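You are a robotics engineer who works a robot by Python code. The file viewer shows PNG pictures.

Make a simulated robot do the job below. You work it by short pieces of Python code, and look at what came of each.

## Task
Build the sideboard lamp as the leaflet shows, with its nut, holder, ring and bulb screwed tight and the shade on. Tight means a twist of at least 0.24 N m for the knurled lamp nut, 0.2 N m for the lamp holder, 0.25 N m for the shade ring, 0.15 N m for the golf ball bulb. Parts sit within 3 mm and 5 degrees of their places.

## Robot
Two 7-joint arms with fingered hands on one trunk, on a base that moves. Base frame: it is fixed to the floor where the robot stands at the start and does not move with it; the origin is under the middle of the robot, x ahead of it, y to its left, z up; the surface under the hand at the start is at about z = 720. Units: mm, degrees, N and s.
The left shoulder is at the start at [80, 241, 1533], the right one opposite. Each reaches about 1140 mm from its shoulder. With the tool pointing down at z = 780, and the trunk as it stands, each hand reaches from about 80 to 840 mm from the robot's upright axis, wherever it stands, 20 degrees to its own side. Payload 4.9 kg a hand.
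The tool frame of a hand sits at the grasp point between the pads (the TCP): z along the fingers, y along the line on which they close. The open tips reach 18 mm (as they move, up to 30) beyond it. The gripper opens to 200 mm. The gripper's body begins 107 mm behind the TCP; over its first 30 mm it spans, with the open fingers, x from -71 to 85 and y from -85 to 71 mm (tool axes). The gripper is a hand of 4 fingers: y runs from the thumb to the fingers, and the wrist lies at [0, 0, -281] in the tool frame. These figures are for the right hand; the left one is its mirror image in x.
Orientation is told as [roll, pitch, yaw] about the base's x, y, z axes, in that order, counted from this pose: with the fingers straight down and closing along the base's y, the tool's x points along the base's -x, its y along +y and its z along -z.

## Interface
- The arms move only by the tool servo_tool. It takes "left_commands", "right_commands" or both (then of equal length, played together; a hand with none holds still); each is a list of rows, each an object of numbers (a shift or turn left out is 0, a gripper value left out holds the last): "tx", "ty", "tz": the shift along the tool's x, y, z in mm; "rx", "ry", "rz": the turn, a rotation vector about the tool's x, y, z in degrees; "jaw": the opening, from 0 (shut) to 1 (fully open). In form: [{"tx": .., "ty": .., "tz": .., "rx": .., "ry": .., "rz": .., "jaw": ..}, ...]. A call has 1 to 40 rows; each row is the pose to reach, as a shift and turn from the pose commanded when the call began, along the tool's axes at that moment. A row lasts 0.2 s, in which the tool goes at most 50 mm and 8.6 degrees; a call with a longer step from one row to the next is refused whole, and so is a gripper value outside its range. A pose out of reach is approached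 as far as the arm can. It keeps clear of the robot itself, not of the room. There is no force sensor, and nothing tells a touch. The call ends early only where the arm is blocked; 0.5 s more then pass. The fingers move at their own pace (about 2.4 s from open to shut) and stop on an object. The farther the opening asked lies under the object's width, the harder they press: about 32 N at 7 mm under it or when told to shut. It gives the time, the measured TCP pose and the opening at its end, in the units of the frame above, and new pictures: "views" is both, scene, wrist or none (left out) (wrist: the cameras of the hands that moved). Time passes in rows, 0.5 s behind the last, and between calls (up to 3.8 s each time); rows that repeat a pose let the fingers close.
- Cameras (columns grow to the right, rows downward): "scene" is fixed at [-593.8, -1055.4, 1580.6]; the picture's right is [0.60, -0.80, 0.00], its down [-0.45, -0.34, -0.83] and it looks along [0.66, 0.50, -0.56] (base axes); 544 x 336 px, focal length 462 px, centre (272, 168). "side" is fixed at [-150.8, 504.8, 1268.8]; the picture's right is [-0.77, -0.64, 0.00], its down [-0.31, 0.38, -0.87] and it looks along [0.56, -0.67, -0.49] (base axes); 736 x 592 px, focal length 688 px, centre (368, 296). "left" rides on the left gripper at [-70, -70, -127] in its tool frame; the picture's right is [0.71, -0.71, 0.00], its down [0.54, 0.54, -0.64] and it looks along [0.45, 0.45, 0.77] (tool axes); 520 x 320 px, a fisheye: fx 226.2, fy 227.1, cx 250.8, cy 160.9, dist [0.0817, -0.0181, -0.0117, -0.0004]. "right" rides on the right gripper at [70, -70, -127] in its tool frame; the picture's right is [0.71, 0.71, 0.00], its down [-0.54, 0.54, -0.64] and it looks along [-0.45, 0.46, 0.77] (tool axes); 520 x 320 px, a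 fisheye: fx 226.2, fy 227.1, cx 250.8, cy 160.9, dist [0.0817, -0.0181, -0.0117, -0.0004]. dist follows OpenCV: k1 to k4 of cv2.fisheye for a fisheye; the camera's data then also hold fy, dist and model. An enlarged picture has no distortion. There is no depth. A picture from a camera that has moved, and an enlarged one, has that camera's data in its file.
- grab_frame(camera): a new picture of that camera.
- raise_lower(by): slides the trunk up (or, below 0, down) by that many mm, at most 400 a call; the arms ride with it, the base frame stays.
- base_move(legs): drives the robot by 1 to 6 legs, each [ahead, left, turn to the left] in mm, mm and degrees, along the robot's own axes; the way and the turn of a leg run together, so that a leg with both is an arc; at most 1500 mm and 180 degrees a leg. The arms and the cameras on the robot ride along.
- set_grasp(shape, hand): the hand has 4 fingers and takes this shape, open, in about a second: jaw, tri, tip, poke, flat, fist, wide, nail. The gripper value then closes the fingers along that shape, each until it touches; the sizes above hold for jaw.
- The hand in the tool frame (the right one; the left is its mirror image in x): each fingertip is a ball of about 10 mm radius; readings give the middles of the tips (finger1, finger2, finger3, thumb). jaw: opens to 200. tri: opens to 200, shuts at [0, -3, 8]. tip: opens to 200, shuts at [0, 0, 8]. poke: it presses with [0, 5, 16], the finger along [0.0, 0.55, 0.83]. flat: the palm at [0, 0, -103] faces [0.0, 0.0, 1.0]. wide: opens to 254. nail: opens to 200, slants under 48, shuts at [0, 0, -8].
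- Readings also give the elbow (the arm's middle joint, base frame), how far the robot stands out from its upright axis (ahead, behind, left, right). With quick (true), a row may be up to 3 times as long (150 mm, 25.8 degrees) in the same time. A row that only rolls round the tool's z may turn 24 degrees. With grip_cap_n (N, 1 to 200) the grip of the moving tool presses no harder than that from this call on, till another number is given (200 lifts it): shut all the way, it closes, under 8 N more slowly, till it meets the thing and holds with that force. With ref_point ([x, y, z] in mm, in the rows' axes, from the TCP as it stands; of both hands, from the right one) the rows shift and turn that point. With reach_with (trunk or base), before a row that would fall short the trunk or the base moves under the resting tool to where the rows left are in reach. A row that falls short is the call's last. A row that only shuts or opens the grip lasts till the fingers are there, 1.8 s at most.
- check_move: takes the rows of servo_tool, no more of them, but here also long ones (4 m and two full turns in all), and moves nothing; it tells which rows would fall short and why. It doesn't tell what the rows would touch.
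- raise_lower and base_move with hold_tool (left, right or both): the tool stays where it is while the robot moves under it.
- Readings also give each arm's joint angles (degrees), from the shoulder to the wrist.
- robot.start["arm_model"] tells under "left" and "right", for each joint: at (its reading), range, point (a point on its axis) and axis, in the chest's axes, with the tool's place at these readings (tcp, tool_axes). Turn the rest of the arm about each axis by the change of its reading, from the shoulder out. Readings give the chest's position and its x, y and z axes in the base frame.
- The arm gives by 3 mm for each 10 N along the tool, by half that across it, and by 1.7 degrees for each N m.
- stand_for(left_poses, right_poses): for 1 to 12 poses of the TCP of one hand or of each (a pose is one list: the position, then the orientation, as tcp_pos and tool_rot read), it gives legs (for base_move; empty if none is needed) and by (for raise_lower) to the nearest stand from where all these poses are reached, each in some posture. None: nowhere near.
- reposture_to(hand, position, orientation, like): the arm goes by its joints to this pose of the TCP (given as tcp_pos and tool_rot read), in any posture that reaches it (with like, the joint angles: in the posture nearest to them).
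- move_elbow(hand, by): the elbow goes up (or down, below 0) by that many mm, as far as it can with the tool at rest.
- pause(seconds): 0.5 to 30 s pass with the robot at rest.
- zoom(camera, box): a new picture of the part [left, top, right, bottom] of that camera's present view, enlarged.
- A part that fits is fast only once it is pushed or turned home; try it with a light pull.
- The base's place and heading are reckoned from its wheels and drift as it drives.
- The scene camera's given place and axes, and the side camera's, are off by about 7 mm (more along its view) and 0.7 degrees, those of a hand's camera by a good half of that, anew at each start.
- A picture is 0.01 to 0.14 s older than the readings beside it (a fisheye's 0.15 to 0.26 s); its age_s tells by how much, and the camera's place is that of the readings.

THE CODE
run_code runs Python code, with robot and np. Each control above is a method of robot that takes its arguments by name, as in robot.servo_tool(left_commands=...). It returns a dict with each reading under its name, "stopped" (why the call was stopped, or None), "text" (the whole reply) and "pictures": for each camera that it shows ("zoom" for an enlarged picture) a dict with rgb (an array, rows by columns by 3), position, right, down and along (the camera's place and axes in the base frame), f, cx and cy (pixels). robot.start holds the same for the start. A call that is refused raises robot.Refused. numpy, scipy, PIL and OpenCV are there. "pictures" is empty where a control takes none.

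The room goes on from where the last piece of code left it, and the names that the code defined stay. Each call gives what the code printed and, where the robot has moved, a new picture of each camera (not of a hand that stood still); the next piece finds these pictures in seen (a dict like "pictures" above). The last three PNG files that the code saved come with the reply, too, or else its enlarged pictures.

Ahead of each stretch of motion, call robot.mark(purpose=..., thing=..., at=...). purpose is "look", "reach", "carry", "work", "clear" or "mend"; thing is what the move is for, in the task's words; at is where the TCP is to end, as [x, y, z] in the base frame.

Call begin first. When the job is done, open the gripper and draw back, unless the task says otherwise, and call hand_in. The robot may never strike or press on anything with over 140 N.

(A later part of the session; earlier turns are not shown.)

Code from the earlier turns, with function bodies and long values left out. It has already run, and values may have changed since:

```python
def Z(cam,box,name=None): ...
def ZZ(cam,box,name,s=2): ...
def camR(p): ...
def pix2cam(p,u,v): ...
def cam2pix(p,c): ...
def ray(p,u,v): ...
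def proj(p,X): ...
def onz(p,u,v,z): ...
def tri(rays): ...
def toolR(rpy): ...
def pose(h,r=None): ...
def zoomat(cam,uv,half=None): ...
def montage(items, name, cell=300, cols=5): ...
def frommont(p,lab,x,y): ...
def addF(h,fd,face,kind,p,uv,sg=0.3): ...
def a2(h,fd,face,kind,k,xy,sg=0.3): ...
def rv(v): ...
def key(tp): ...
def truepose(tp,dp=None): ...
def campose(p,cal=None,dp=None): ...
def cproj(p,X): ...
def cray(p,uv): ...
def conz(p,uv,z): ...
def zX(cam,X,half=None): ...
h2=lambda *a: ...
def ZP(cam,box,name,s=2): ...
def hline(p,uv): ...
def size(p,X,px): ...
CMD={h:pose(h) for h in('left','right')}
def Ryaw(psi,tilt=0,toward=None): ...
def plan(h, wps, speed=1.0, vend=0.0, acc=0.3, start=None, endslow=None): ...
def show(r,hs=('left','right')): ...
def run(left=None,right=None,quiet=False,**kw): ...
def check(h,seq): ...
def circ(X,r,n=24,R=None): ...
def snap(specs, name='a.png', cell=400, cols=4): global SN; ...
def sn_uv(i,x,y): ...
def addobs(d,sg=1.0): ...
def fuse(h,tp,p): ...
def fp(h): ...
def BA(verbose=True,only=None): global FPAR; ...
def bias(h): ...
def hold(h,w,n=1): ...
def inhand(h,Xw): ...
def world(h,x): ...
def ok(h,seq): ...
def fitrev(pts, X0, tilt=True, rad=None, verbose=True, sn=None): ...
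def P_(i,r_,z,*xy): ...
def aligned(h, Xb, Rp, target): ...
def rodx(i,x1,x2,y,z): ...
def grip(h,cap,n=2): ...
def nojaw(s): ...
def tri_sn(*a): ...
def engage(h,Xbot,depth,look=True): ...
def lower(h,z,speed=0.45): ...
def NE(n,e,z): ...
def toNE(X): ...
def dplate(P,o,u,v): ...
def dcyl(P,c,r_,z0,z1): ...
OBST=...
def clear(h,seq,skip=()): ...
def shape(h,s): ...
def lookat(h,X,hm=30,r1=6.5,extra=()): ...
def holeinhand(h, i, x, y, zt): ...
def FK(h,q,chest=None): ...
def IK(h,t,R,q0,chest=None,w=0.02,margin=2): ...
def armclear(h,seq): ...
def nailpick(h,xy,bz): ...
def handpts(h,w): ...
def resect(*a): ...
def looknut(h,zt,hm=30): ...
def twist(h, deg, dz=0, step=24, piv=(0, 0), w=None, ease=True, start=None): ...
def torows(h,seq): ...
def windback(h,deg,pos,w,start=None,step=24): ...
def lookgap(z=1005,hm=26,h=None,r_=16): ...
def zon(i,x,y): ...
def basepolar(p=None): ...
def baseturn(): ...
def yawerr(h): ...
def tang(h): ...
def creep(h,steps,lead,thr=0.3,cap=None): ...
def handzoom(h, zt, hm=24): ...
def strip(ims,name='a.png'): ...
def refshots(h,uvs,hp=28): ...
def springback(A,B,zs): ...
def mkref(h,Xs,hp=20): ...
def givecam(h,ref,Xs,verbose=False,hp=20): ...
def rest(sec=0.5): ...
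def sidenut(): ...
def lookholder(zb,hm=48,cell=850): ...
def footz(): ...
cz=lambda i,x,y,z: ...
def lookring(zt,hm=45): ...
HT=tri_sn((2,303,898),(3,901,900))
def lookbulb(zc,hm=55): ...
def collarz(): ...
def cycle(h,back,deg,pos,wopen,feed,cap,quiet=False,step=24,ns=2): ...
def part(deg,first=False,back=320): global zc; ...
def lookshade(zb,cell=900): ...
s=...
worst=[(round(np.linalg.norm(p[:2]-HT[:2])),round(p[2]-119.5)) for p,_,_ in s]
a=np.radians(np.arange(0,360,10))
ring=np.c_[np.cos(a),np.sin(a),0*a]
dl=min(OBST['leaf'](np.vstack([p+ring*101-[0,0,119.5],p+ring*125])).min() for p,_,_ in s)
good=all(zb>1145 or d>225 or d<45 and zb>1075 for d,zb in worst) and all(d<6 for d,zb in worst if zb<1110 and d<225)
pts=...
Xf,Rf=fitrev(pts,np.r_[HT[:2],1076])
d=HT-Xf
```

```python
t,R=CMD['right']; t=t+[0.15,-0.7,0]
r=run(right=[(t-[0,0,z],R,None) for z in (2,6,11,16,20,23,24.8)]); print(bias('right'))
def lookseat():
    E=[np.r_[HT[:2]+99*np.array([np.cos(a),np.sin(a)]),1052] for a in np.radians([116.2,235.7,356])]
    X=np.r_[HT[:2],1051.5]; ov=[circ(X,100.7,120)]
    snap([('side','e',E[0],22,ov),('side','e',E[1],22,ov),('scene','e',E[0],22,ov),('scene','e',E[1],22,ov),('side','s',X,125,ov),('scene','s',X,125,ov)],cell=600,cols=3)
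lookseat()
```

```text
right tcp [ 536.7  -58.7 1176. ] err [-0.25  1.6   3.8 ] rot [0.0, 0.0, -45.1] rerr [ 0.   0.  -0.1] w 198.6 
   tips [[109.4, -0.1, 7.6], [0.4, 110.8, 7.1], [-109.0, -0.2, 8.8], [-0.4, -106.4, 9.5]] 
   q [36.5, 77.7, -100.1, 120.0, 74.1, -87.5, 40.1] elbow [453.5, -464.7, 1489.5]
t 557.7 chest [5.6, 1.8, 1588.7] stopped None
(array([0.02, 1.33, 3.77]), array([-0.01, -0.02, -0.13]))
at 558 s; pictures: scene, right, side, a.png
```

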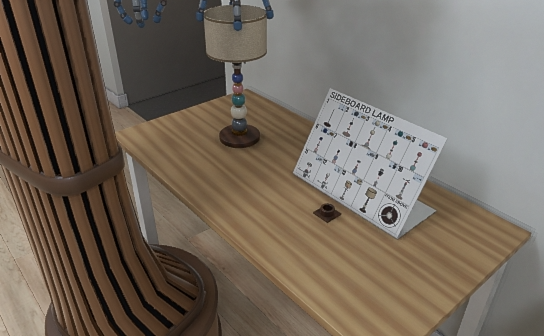

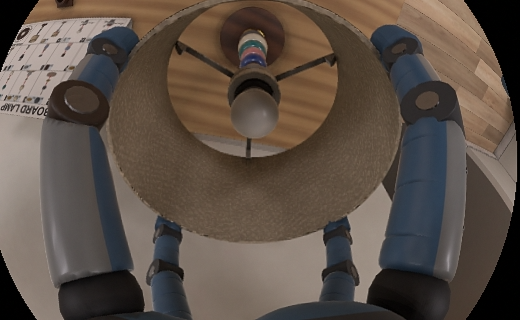

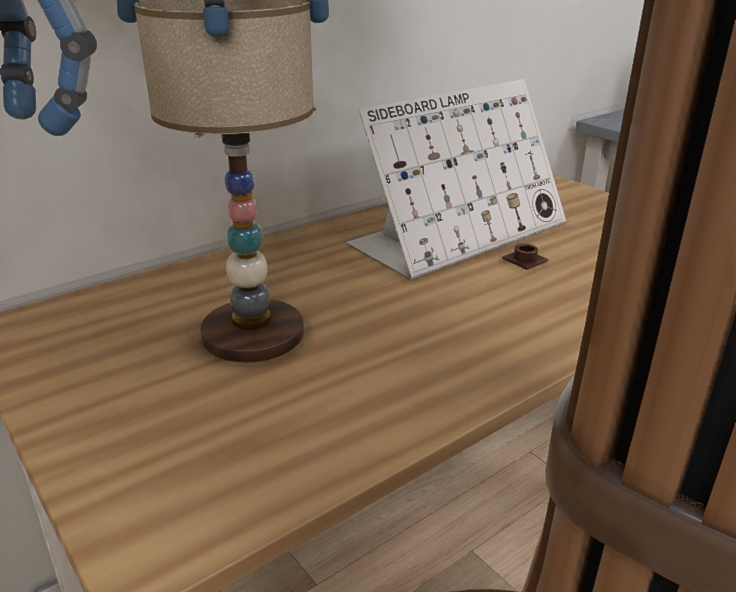

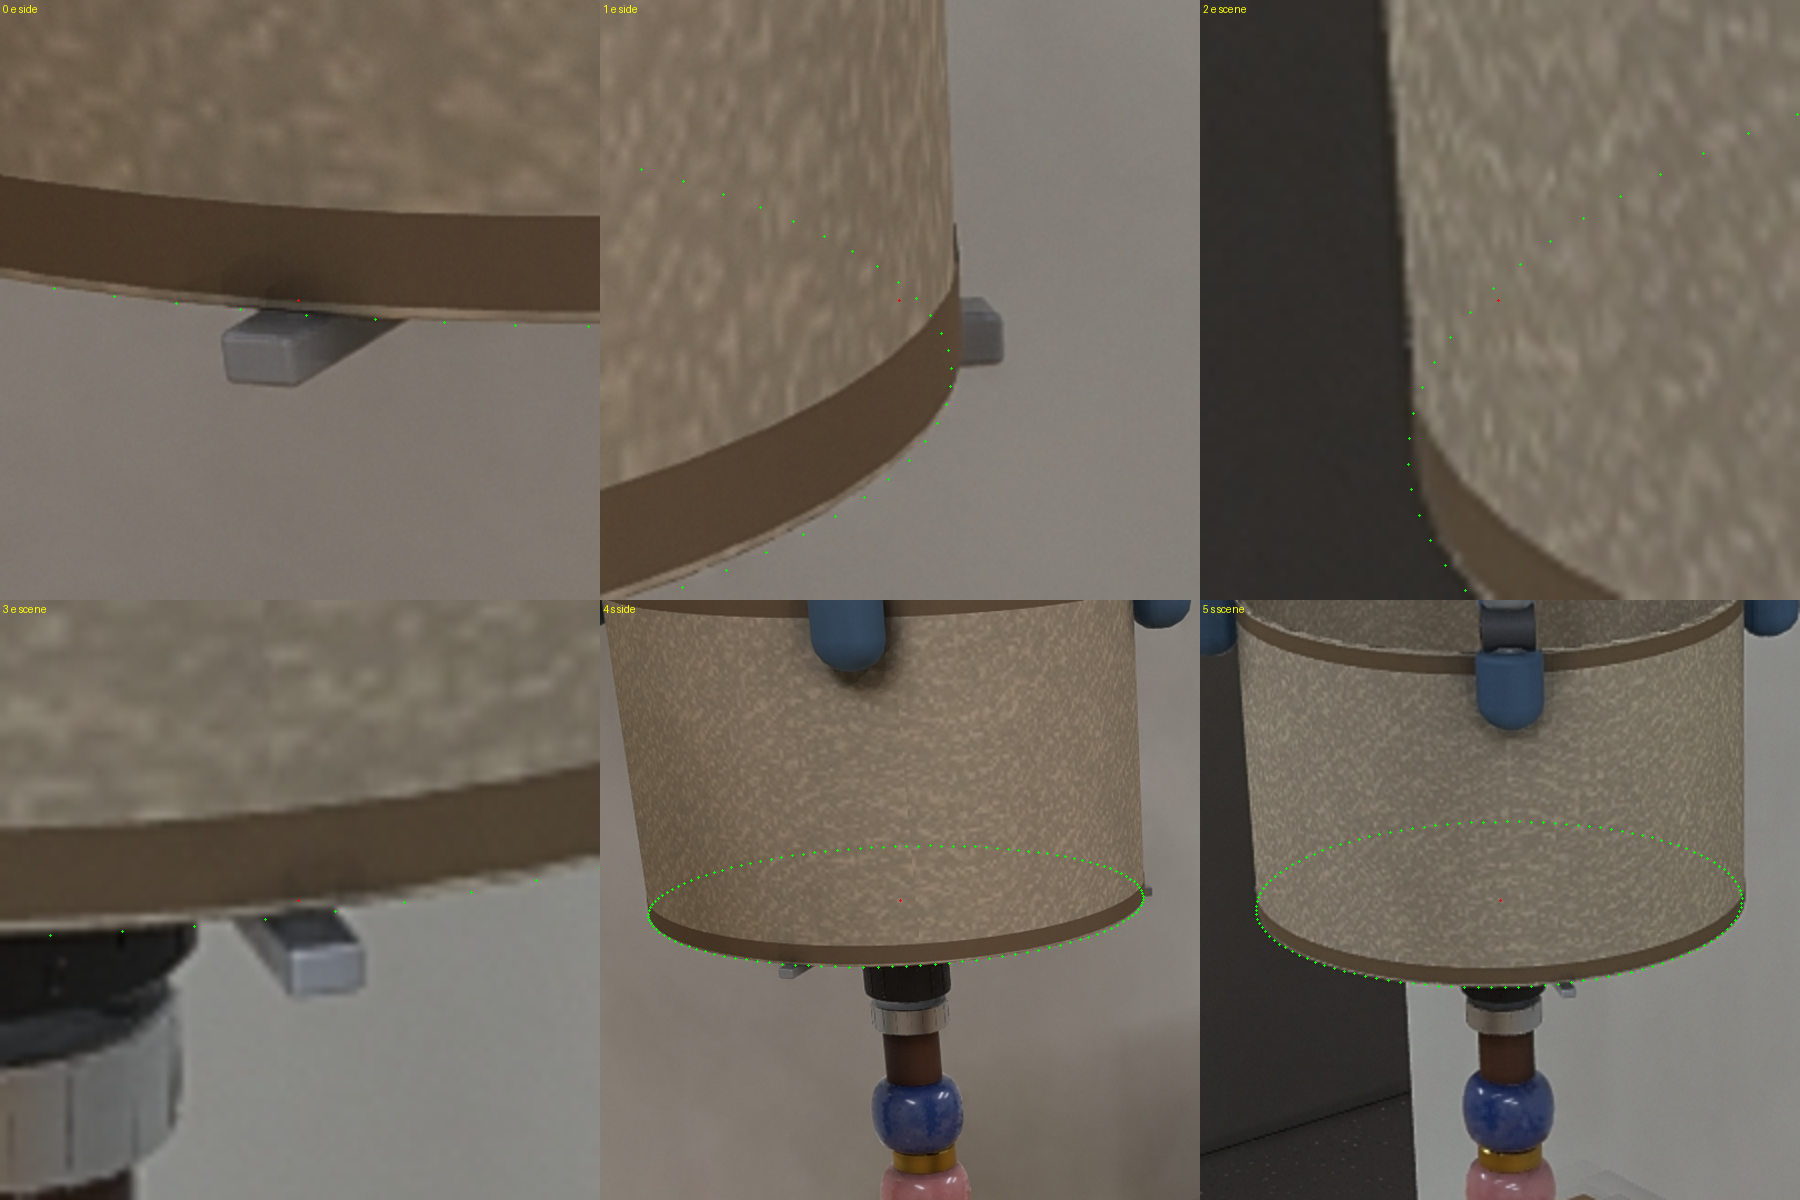

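```python
t,R=CMD['right']; t=t-[0,0,0.7]
robot.mark(purpose='clear',thing='shade',at=[480,-400,1235])
r=run(right=[(t,R,None),(t,R,240/254)],quiet=True); print(r['right_grip_width'],r['right_fingertips'])
L=[np.r_[HT[:2]+93*np.array([np.cos(a),np.sin(a)]),1058] for a in np.radians([116.2,235.7,356])]
snap([('right','lug',x,25) for x in L]+[('right','top',np.r_[HT[:2],1100],60)],name='b.png',cell=450)
if r['right_grip_width']>225:
    s=nojaw(plan('right',[(np.r_[t[:2],1240],None,None,25),([480,-400,1235],None,None)],speed=0.8))
    print([(round(np.linalg.norm(p[:2]-HT[:2])),round(p[2])) for p,_,_ in s])
    if ok('right',s): r=run(right=s); lookseat()
```

```text
238.9 [[130.1, -0.1, -5.2], [0.1, 130.9, -4.7], [-130.2, 0.2, -5.0], [-0.7, -129.4, -4.5]]
[(2, 1180), (2, 1202), (9, 1235), (46, 1239), (84, 1239), (122, 1238), (160, 1238), (197, 1237), (235, 1237), (273, 1236), (304, 1236), (326, 1235), (341, 1235), (347, 1235)]
right tcp [ 478.8 -400.5 1236.5] err [-1.2 -0.5  1.5] rot [0.0, 0.1, -45.1] rerr [ 0.07  0.07 -0.1 ] w 238.9 
   tips [[130.1, -0.1, -5.2], [0.1, 130.9, -4.7], [-130.2, 0.2, -5.0], [-0.7, -129.4, -4.5]] 
   q [83.7, 85.0, -98.3, 131.2, 80.7, -86.9, 3.3] elbow [171.4, -679.3, 1548.6]
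t 563.4 chest [4.6, -1.7, 1591.5] stopped None
at 563 s; pictures: scene, right, side, b.png, a.png
```

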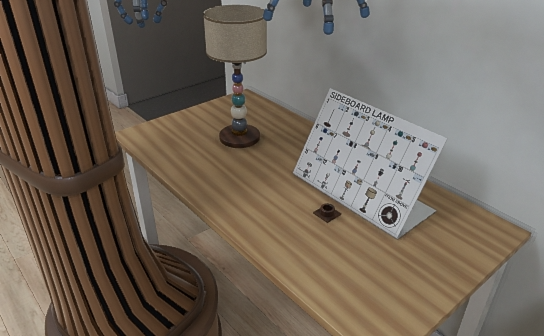

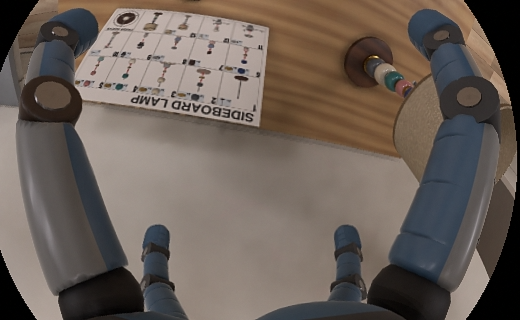

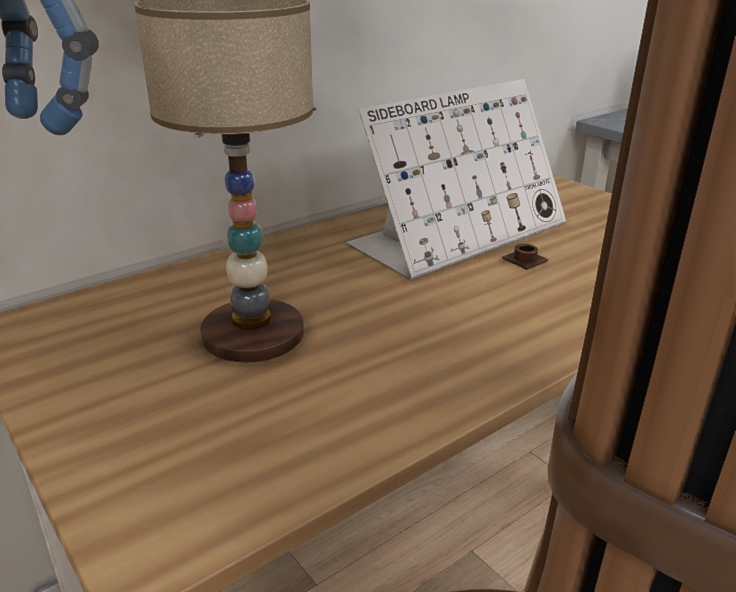

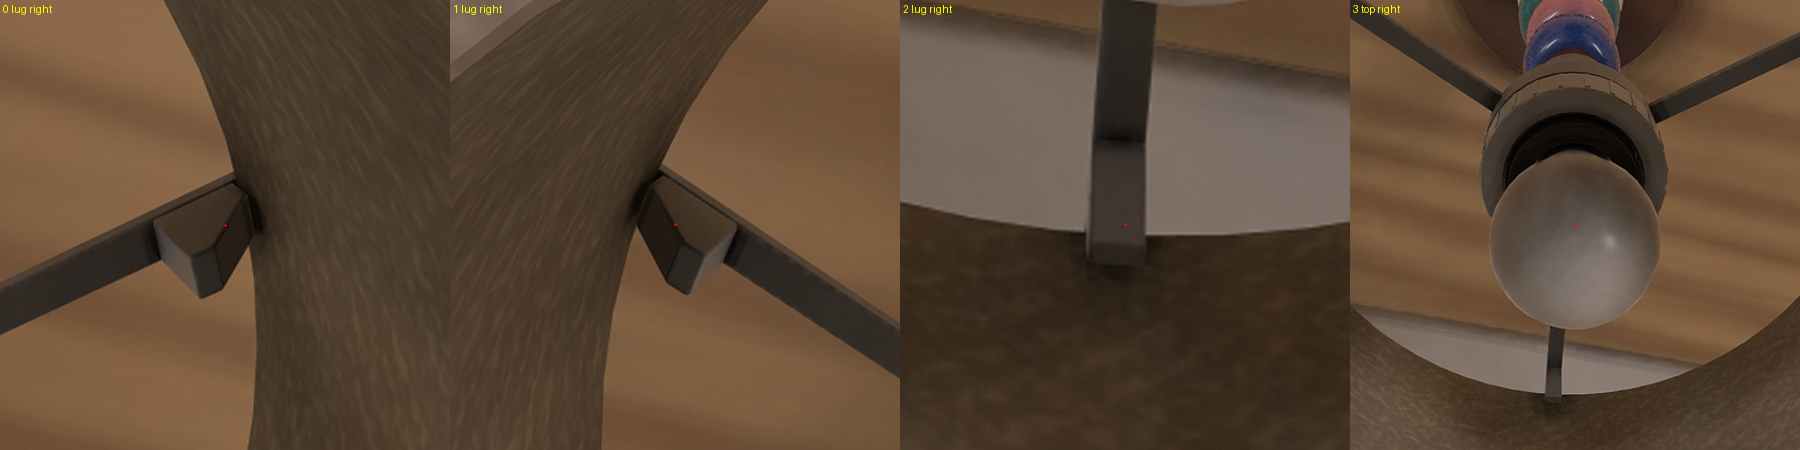

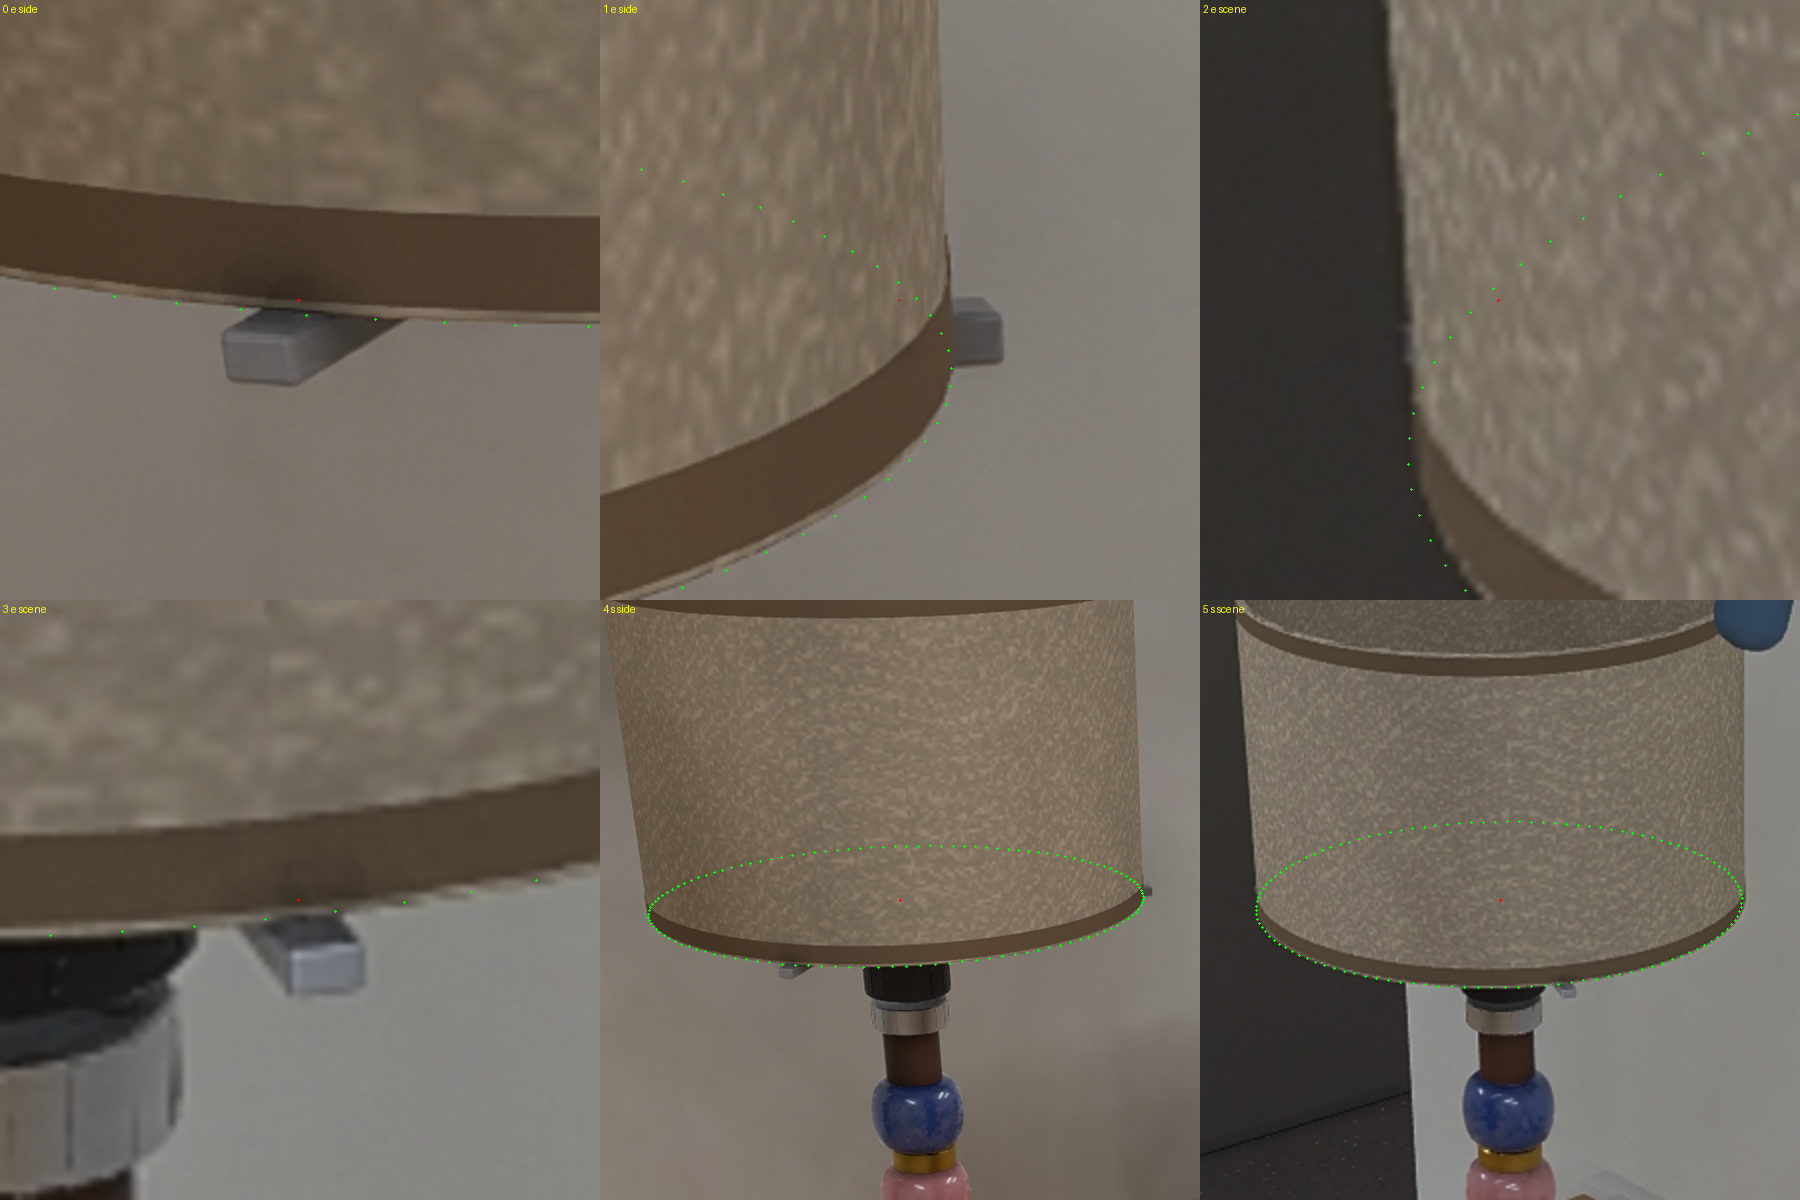

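```python
from PIL import Image
a = robot.grab_frame(camera="side")
b = robot.grab_frame(camera="scene")
Image.fromarray(a["pictures"]["side"]["rgb"].astype("uint8")).save("final_side.png")
Image.fromarray(b["pictures"]["scene"]["rgb"].astype("uint8")).resize((1088,672), Image.LANCZOS).save("final_scene.png")
print(a["text"][:600])
```

```text
taken
at 563 s; pictures: final_side.png, final_scene.png
```

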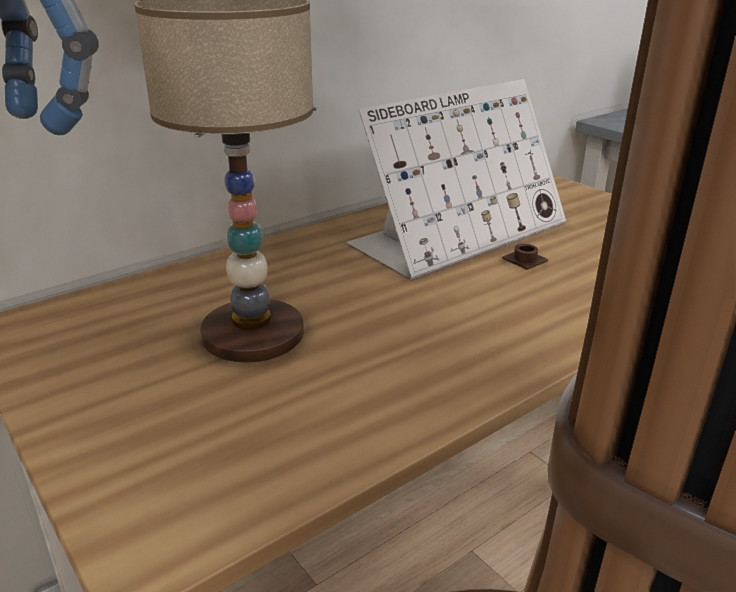

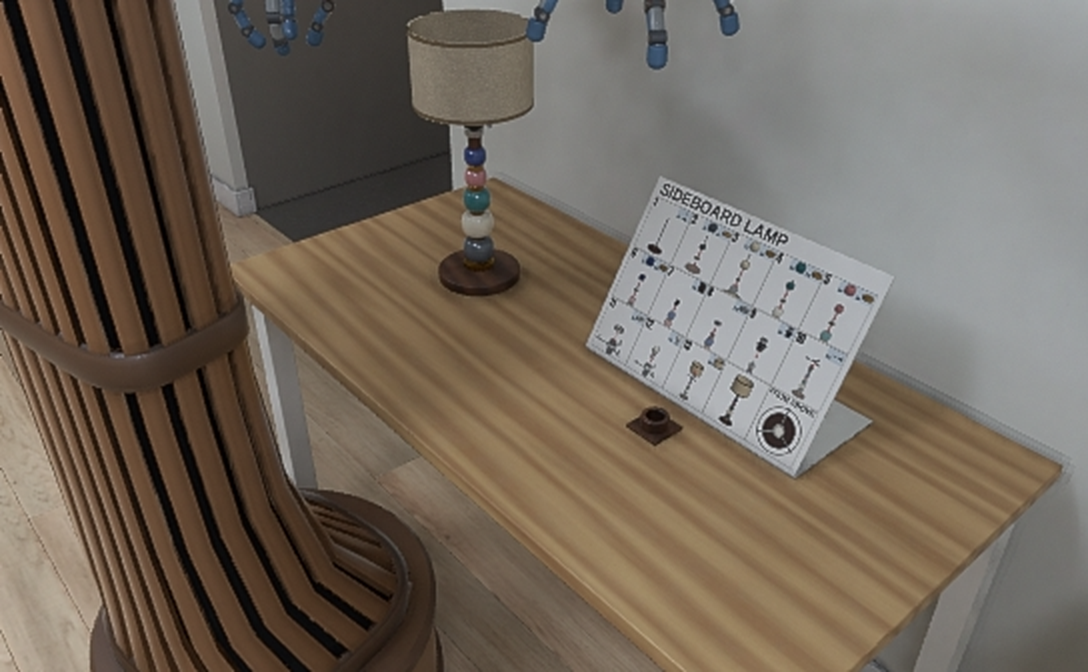

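```python
z1 = robot.zoom(camera="scene", box=[290,85,450,240])
Image.fromarray(z1["pictures"]["zoom"]["rgb"].astype("uint8")).save("z1.png")
z2 = robot.zoom(camera="side", box=[355,85,480,225])
Image.fromarray(z2["pictures"]["zoom"]["rgb"].astype("uint8")).save("z2.png")
z3 = robot.zoom(camera="side", box=[150,110,340,365])
Image.fromarray(z3["pictures"]["zoom"]["rgb"].astype("uint8")).save("z3.png")
```

```text
at 563 s; pictures: z1.png, z2.png, z3.png
```

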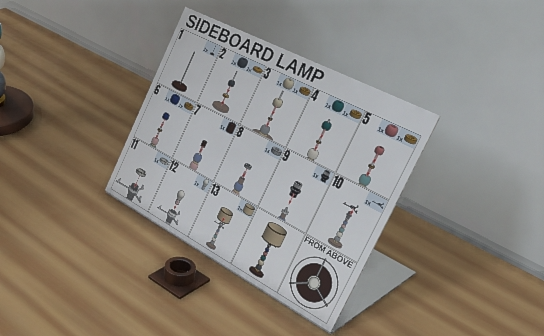

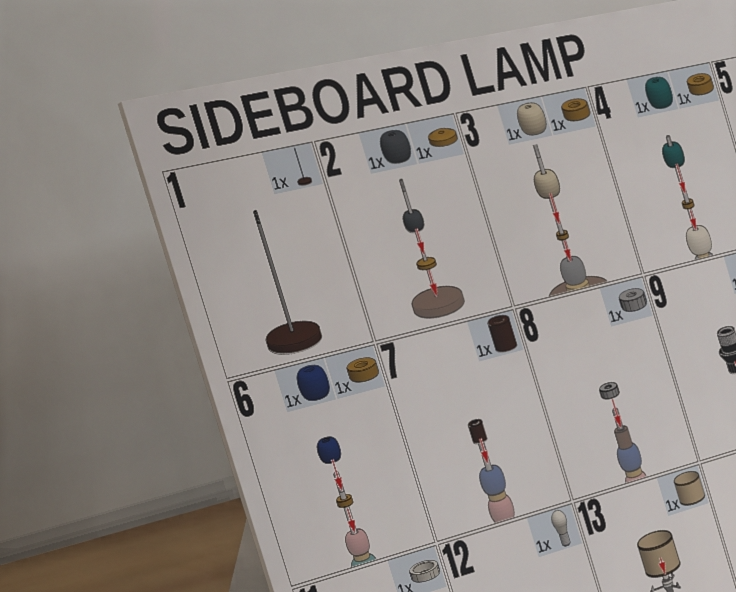

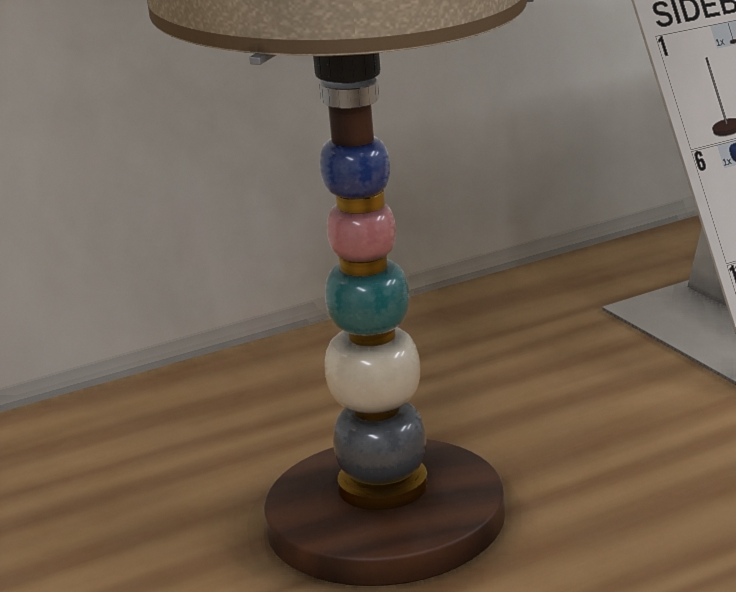

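Request:
hand_in()

```text
Handed in.
```

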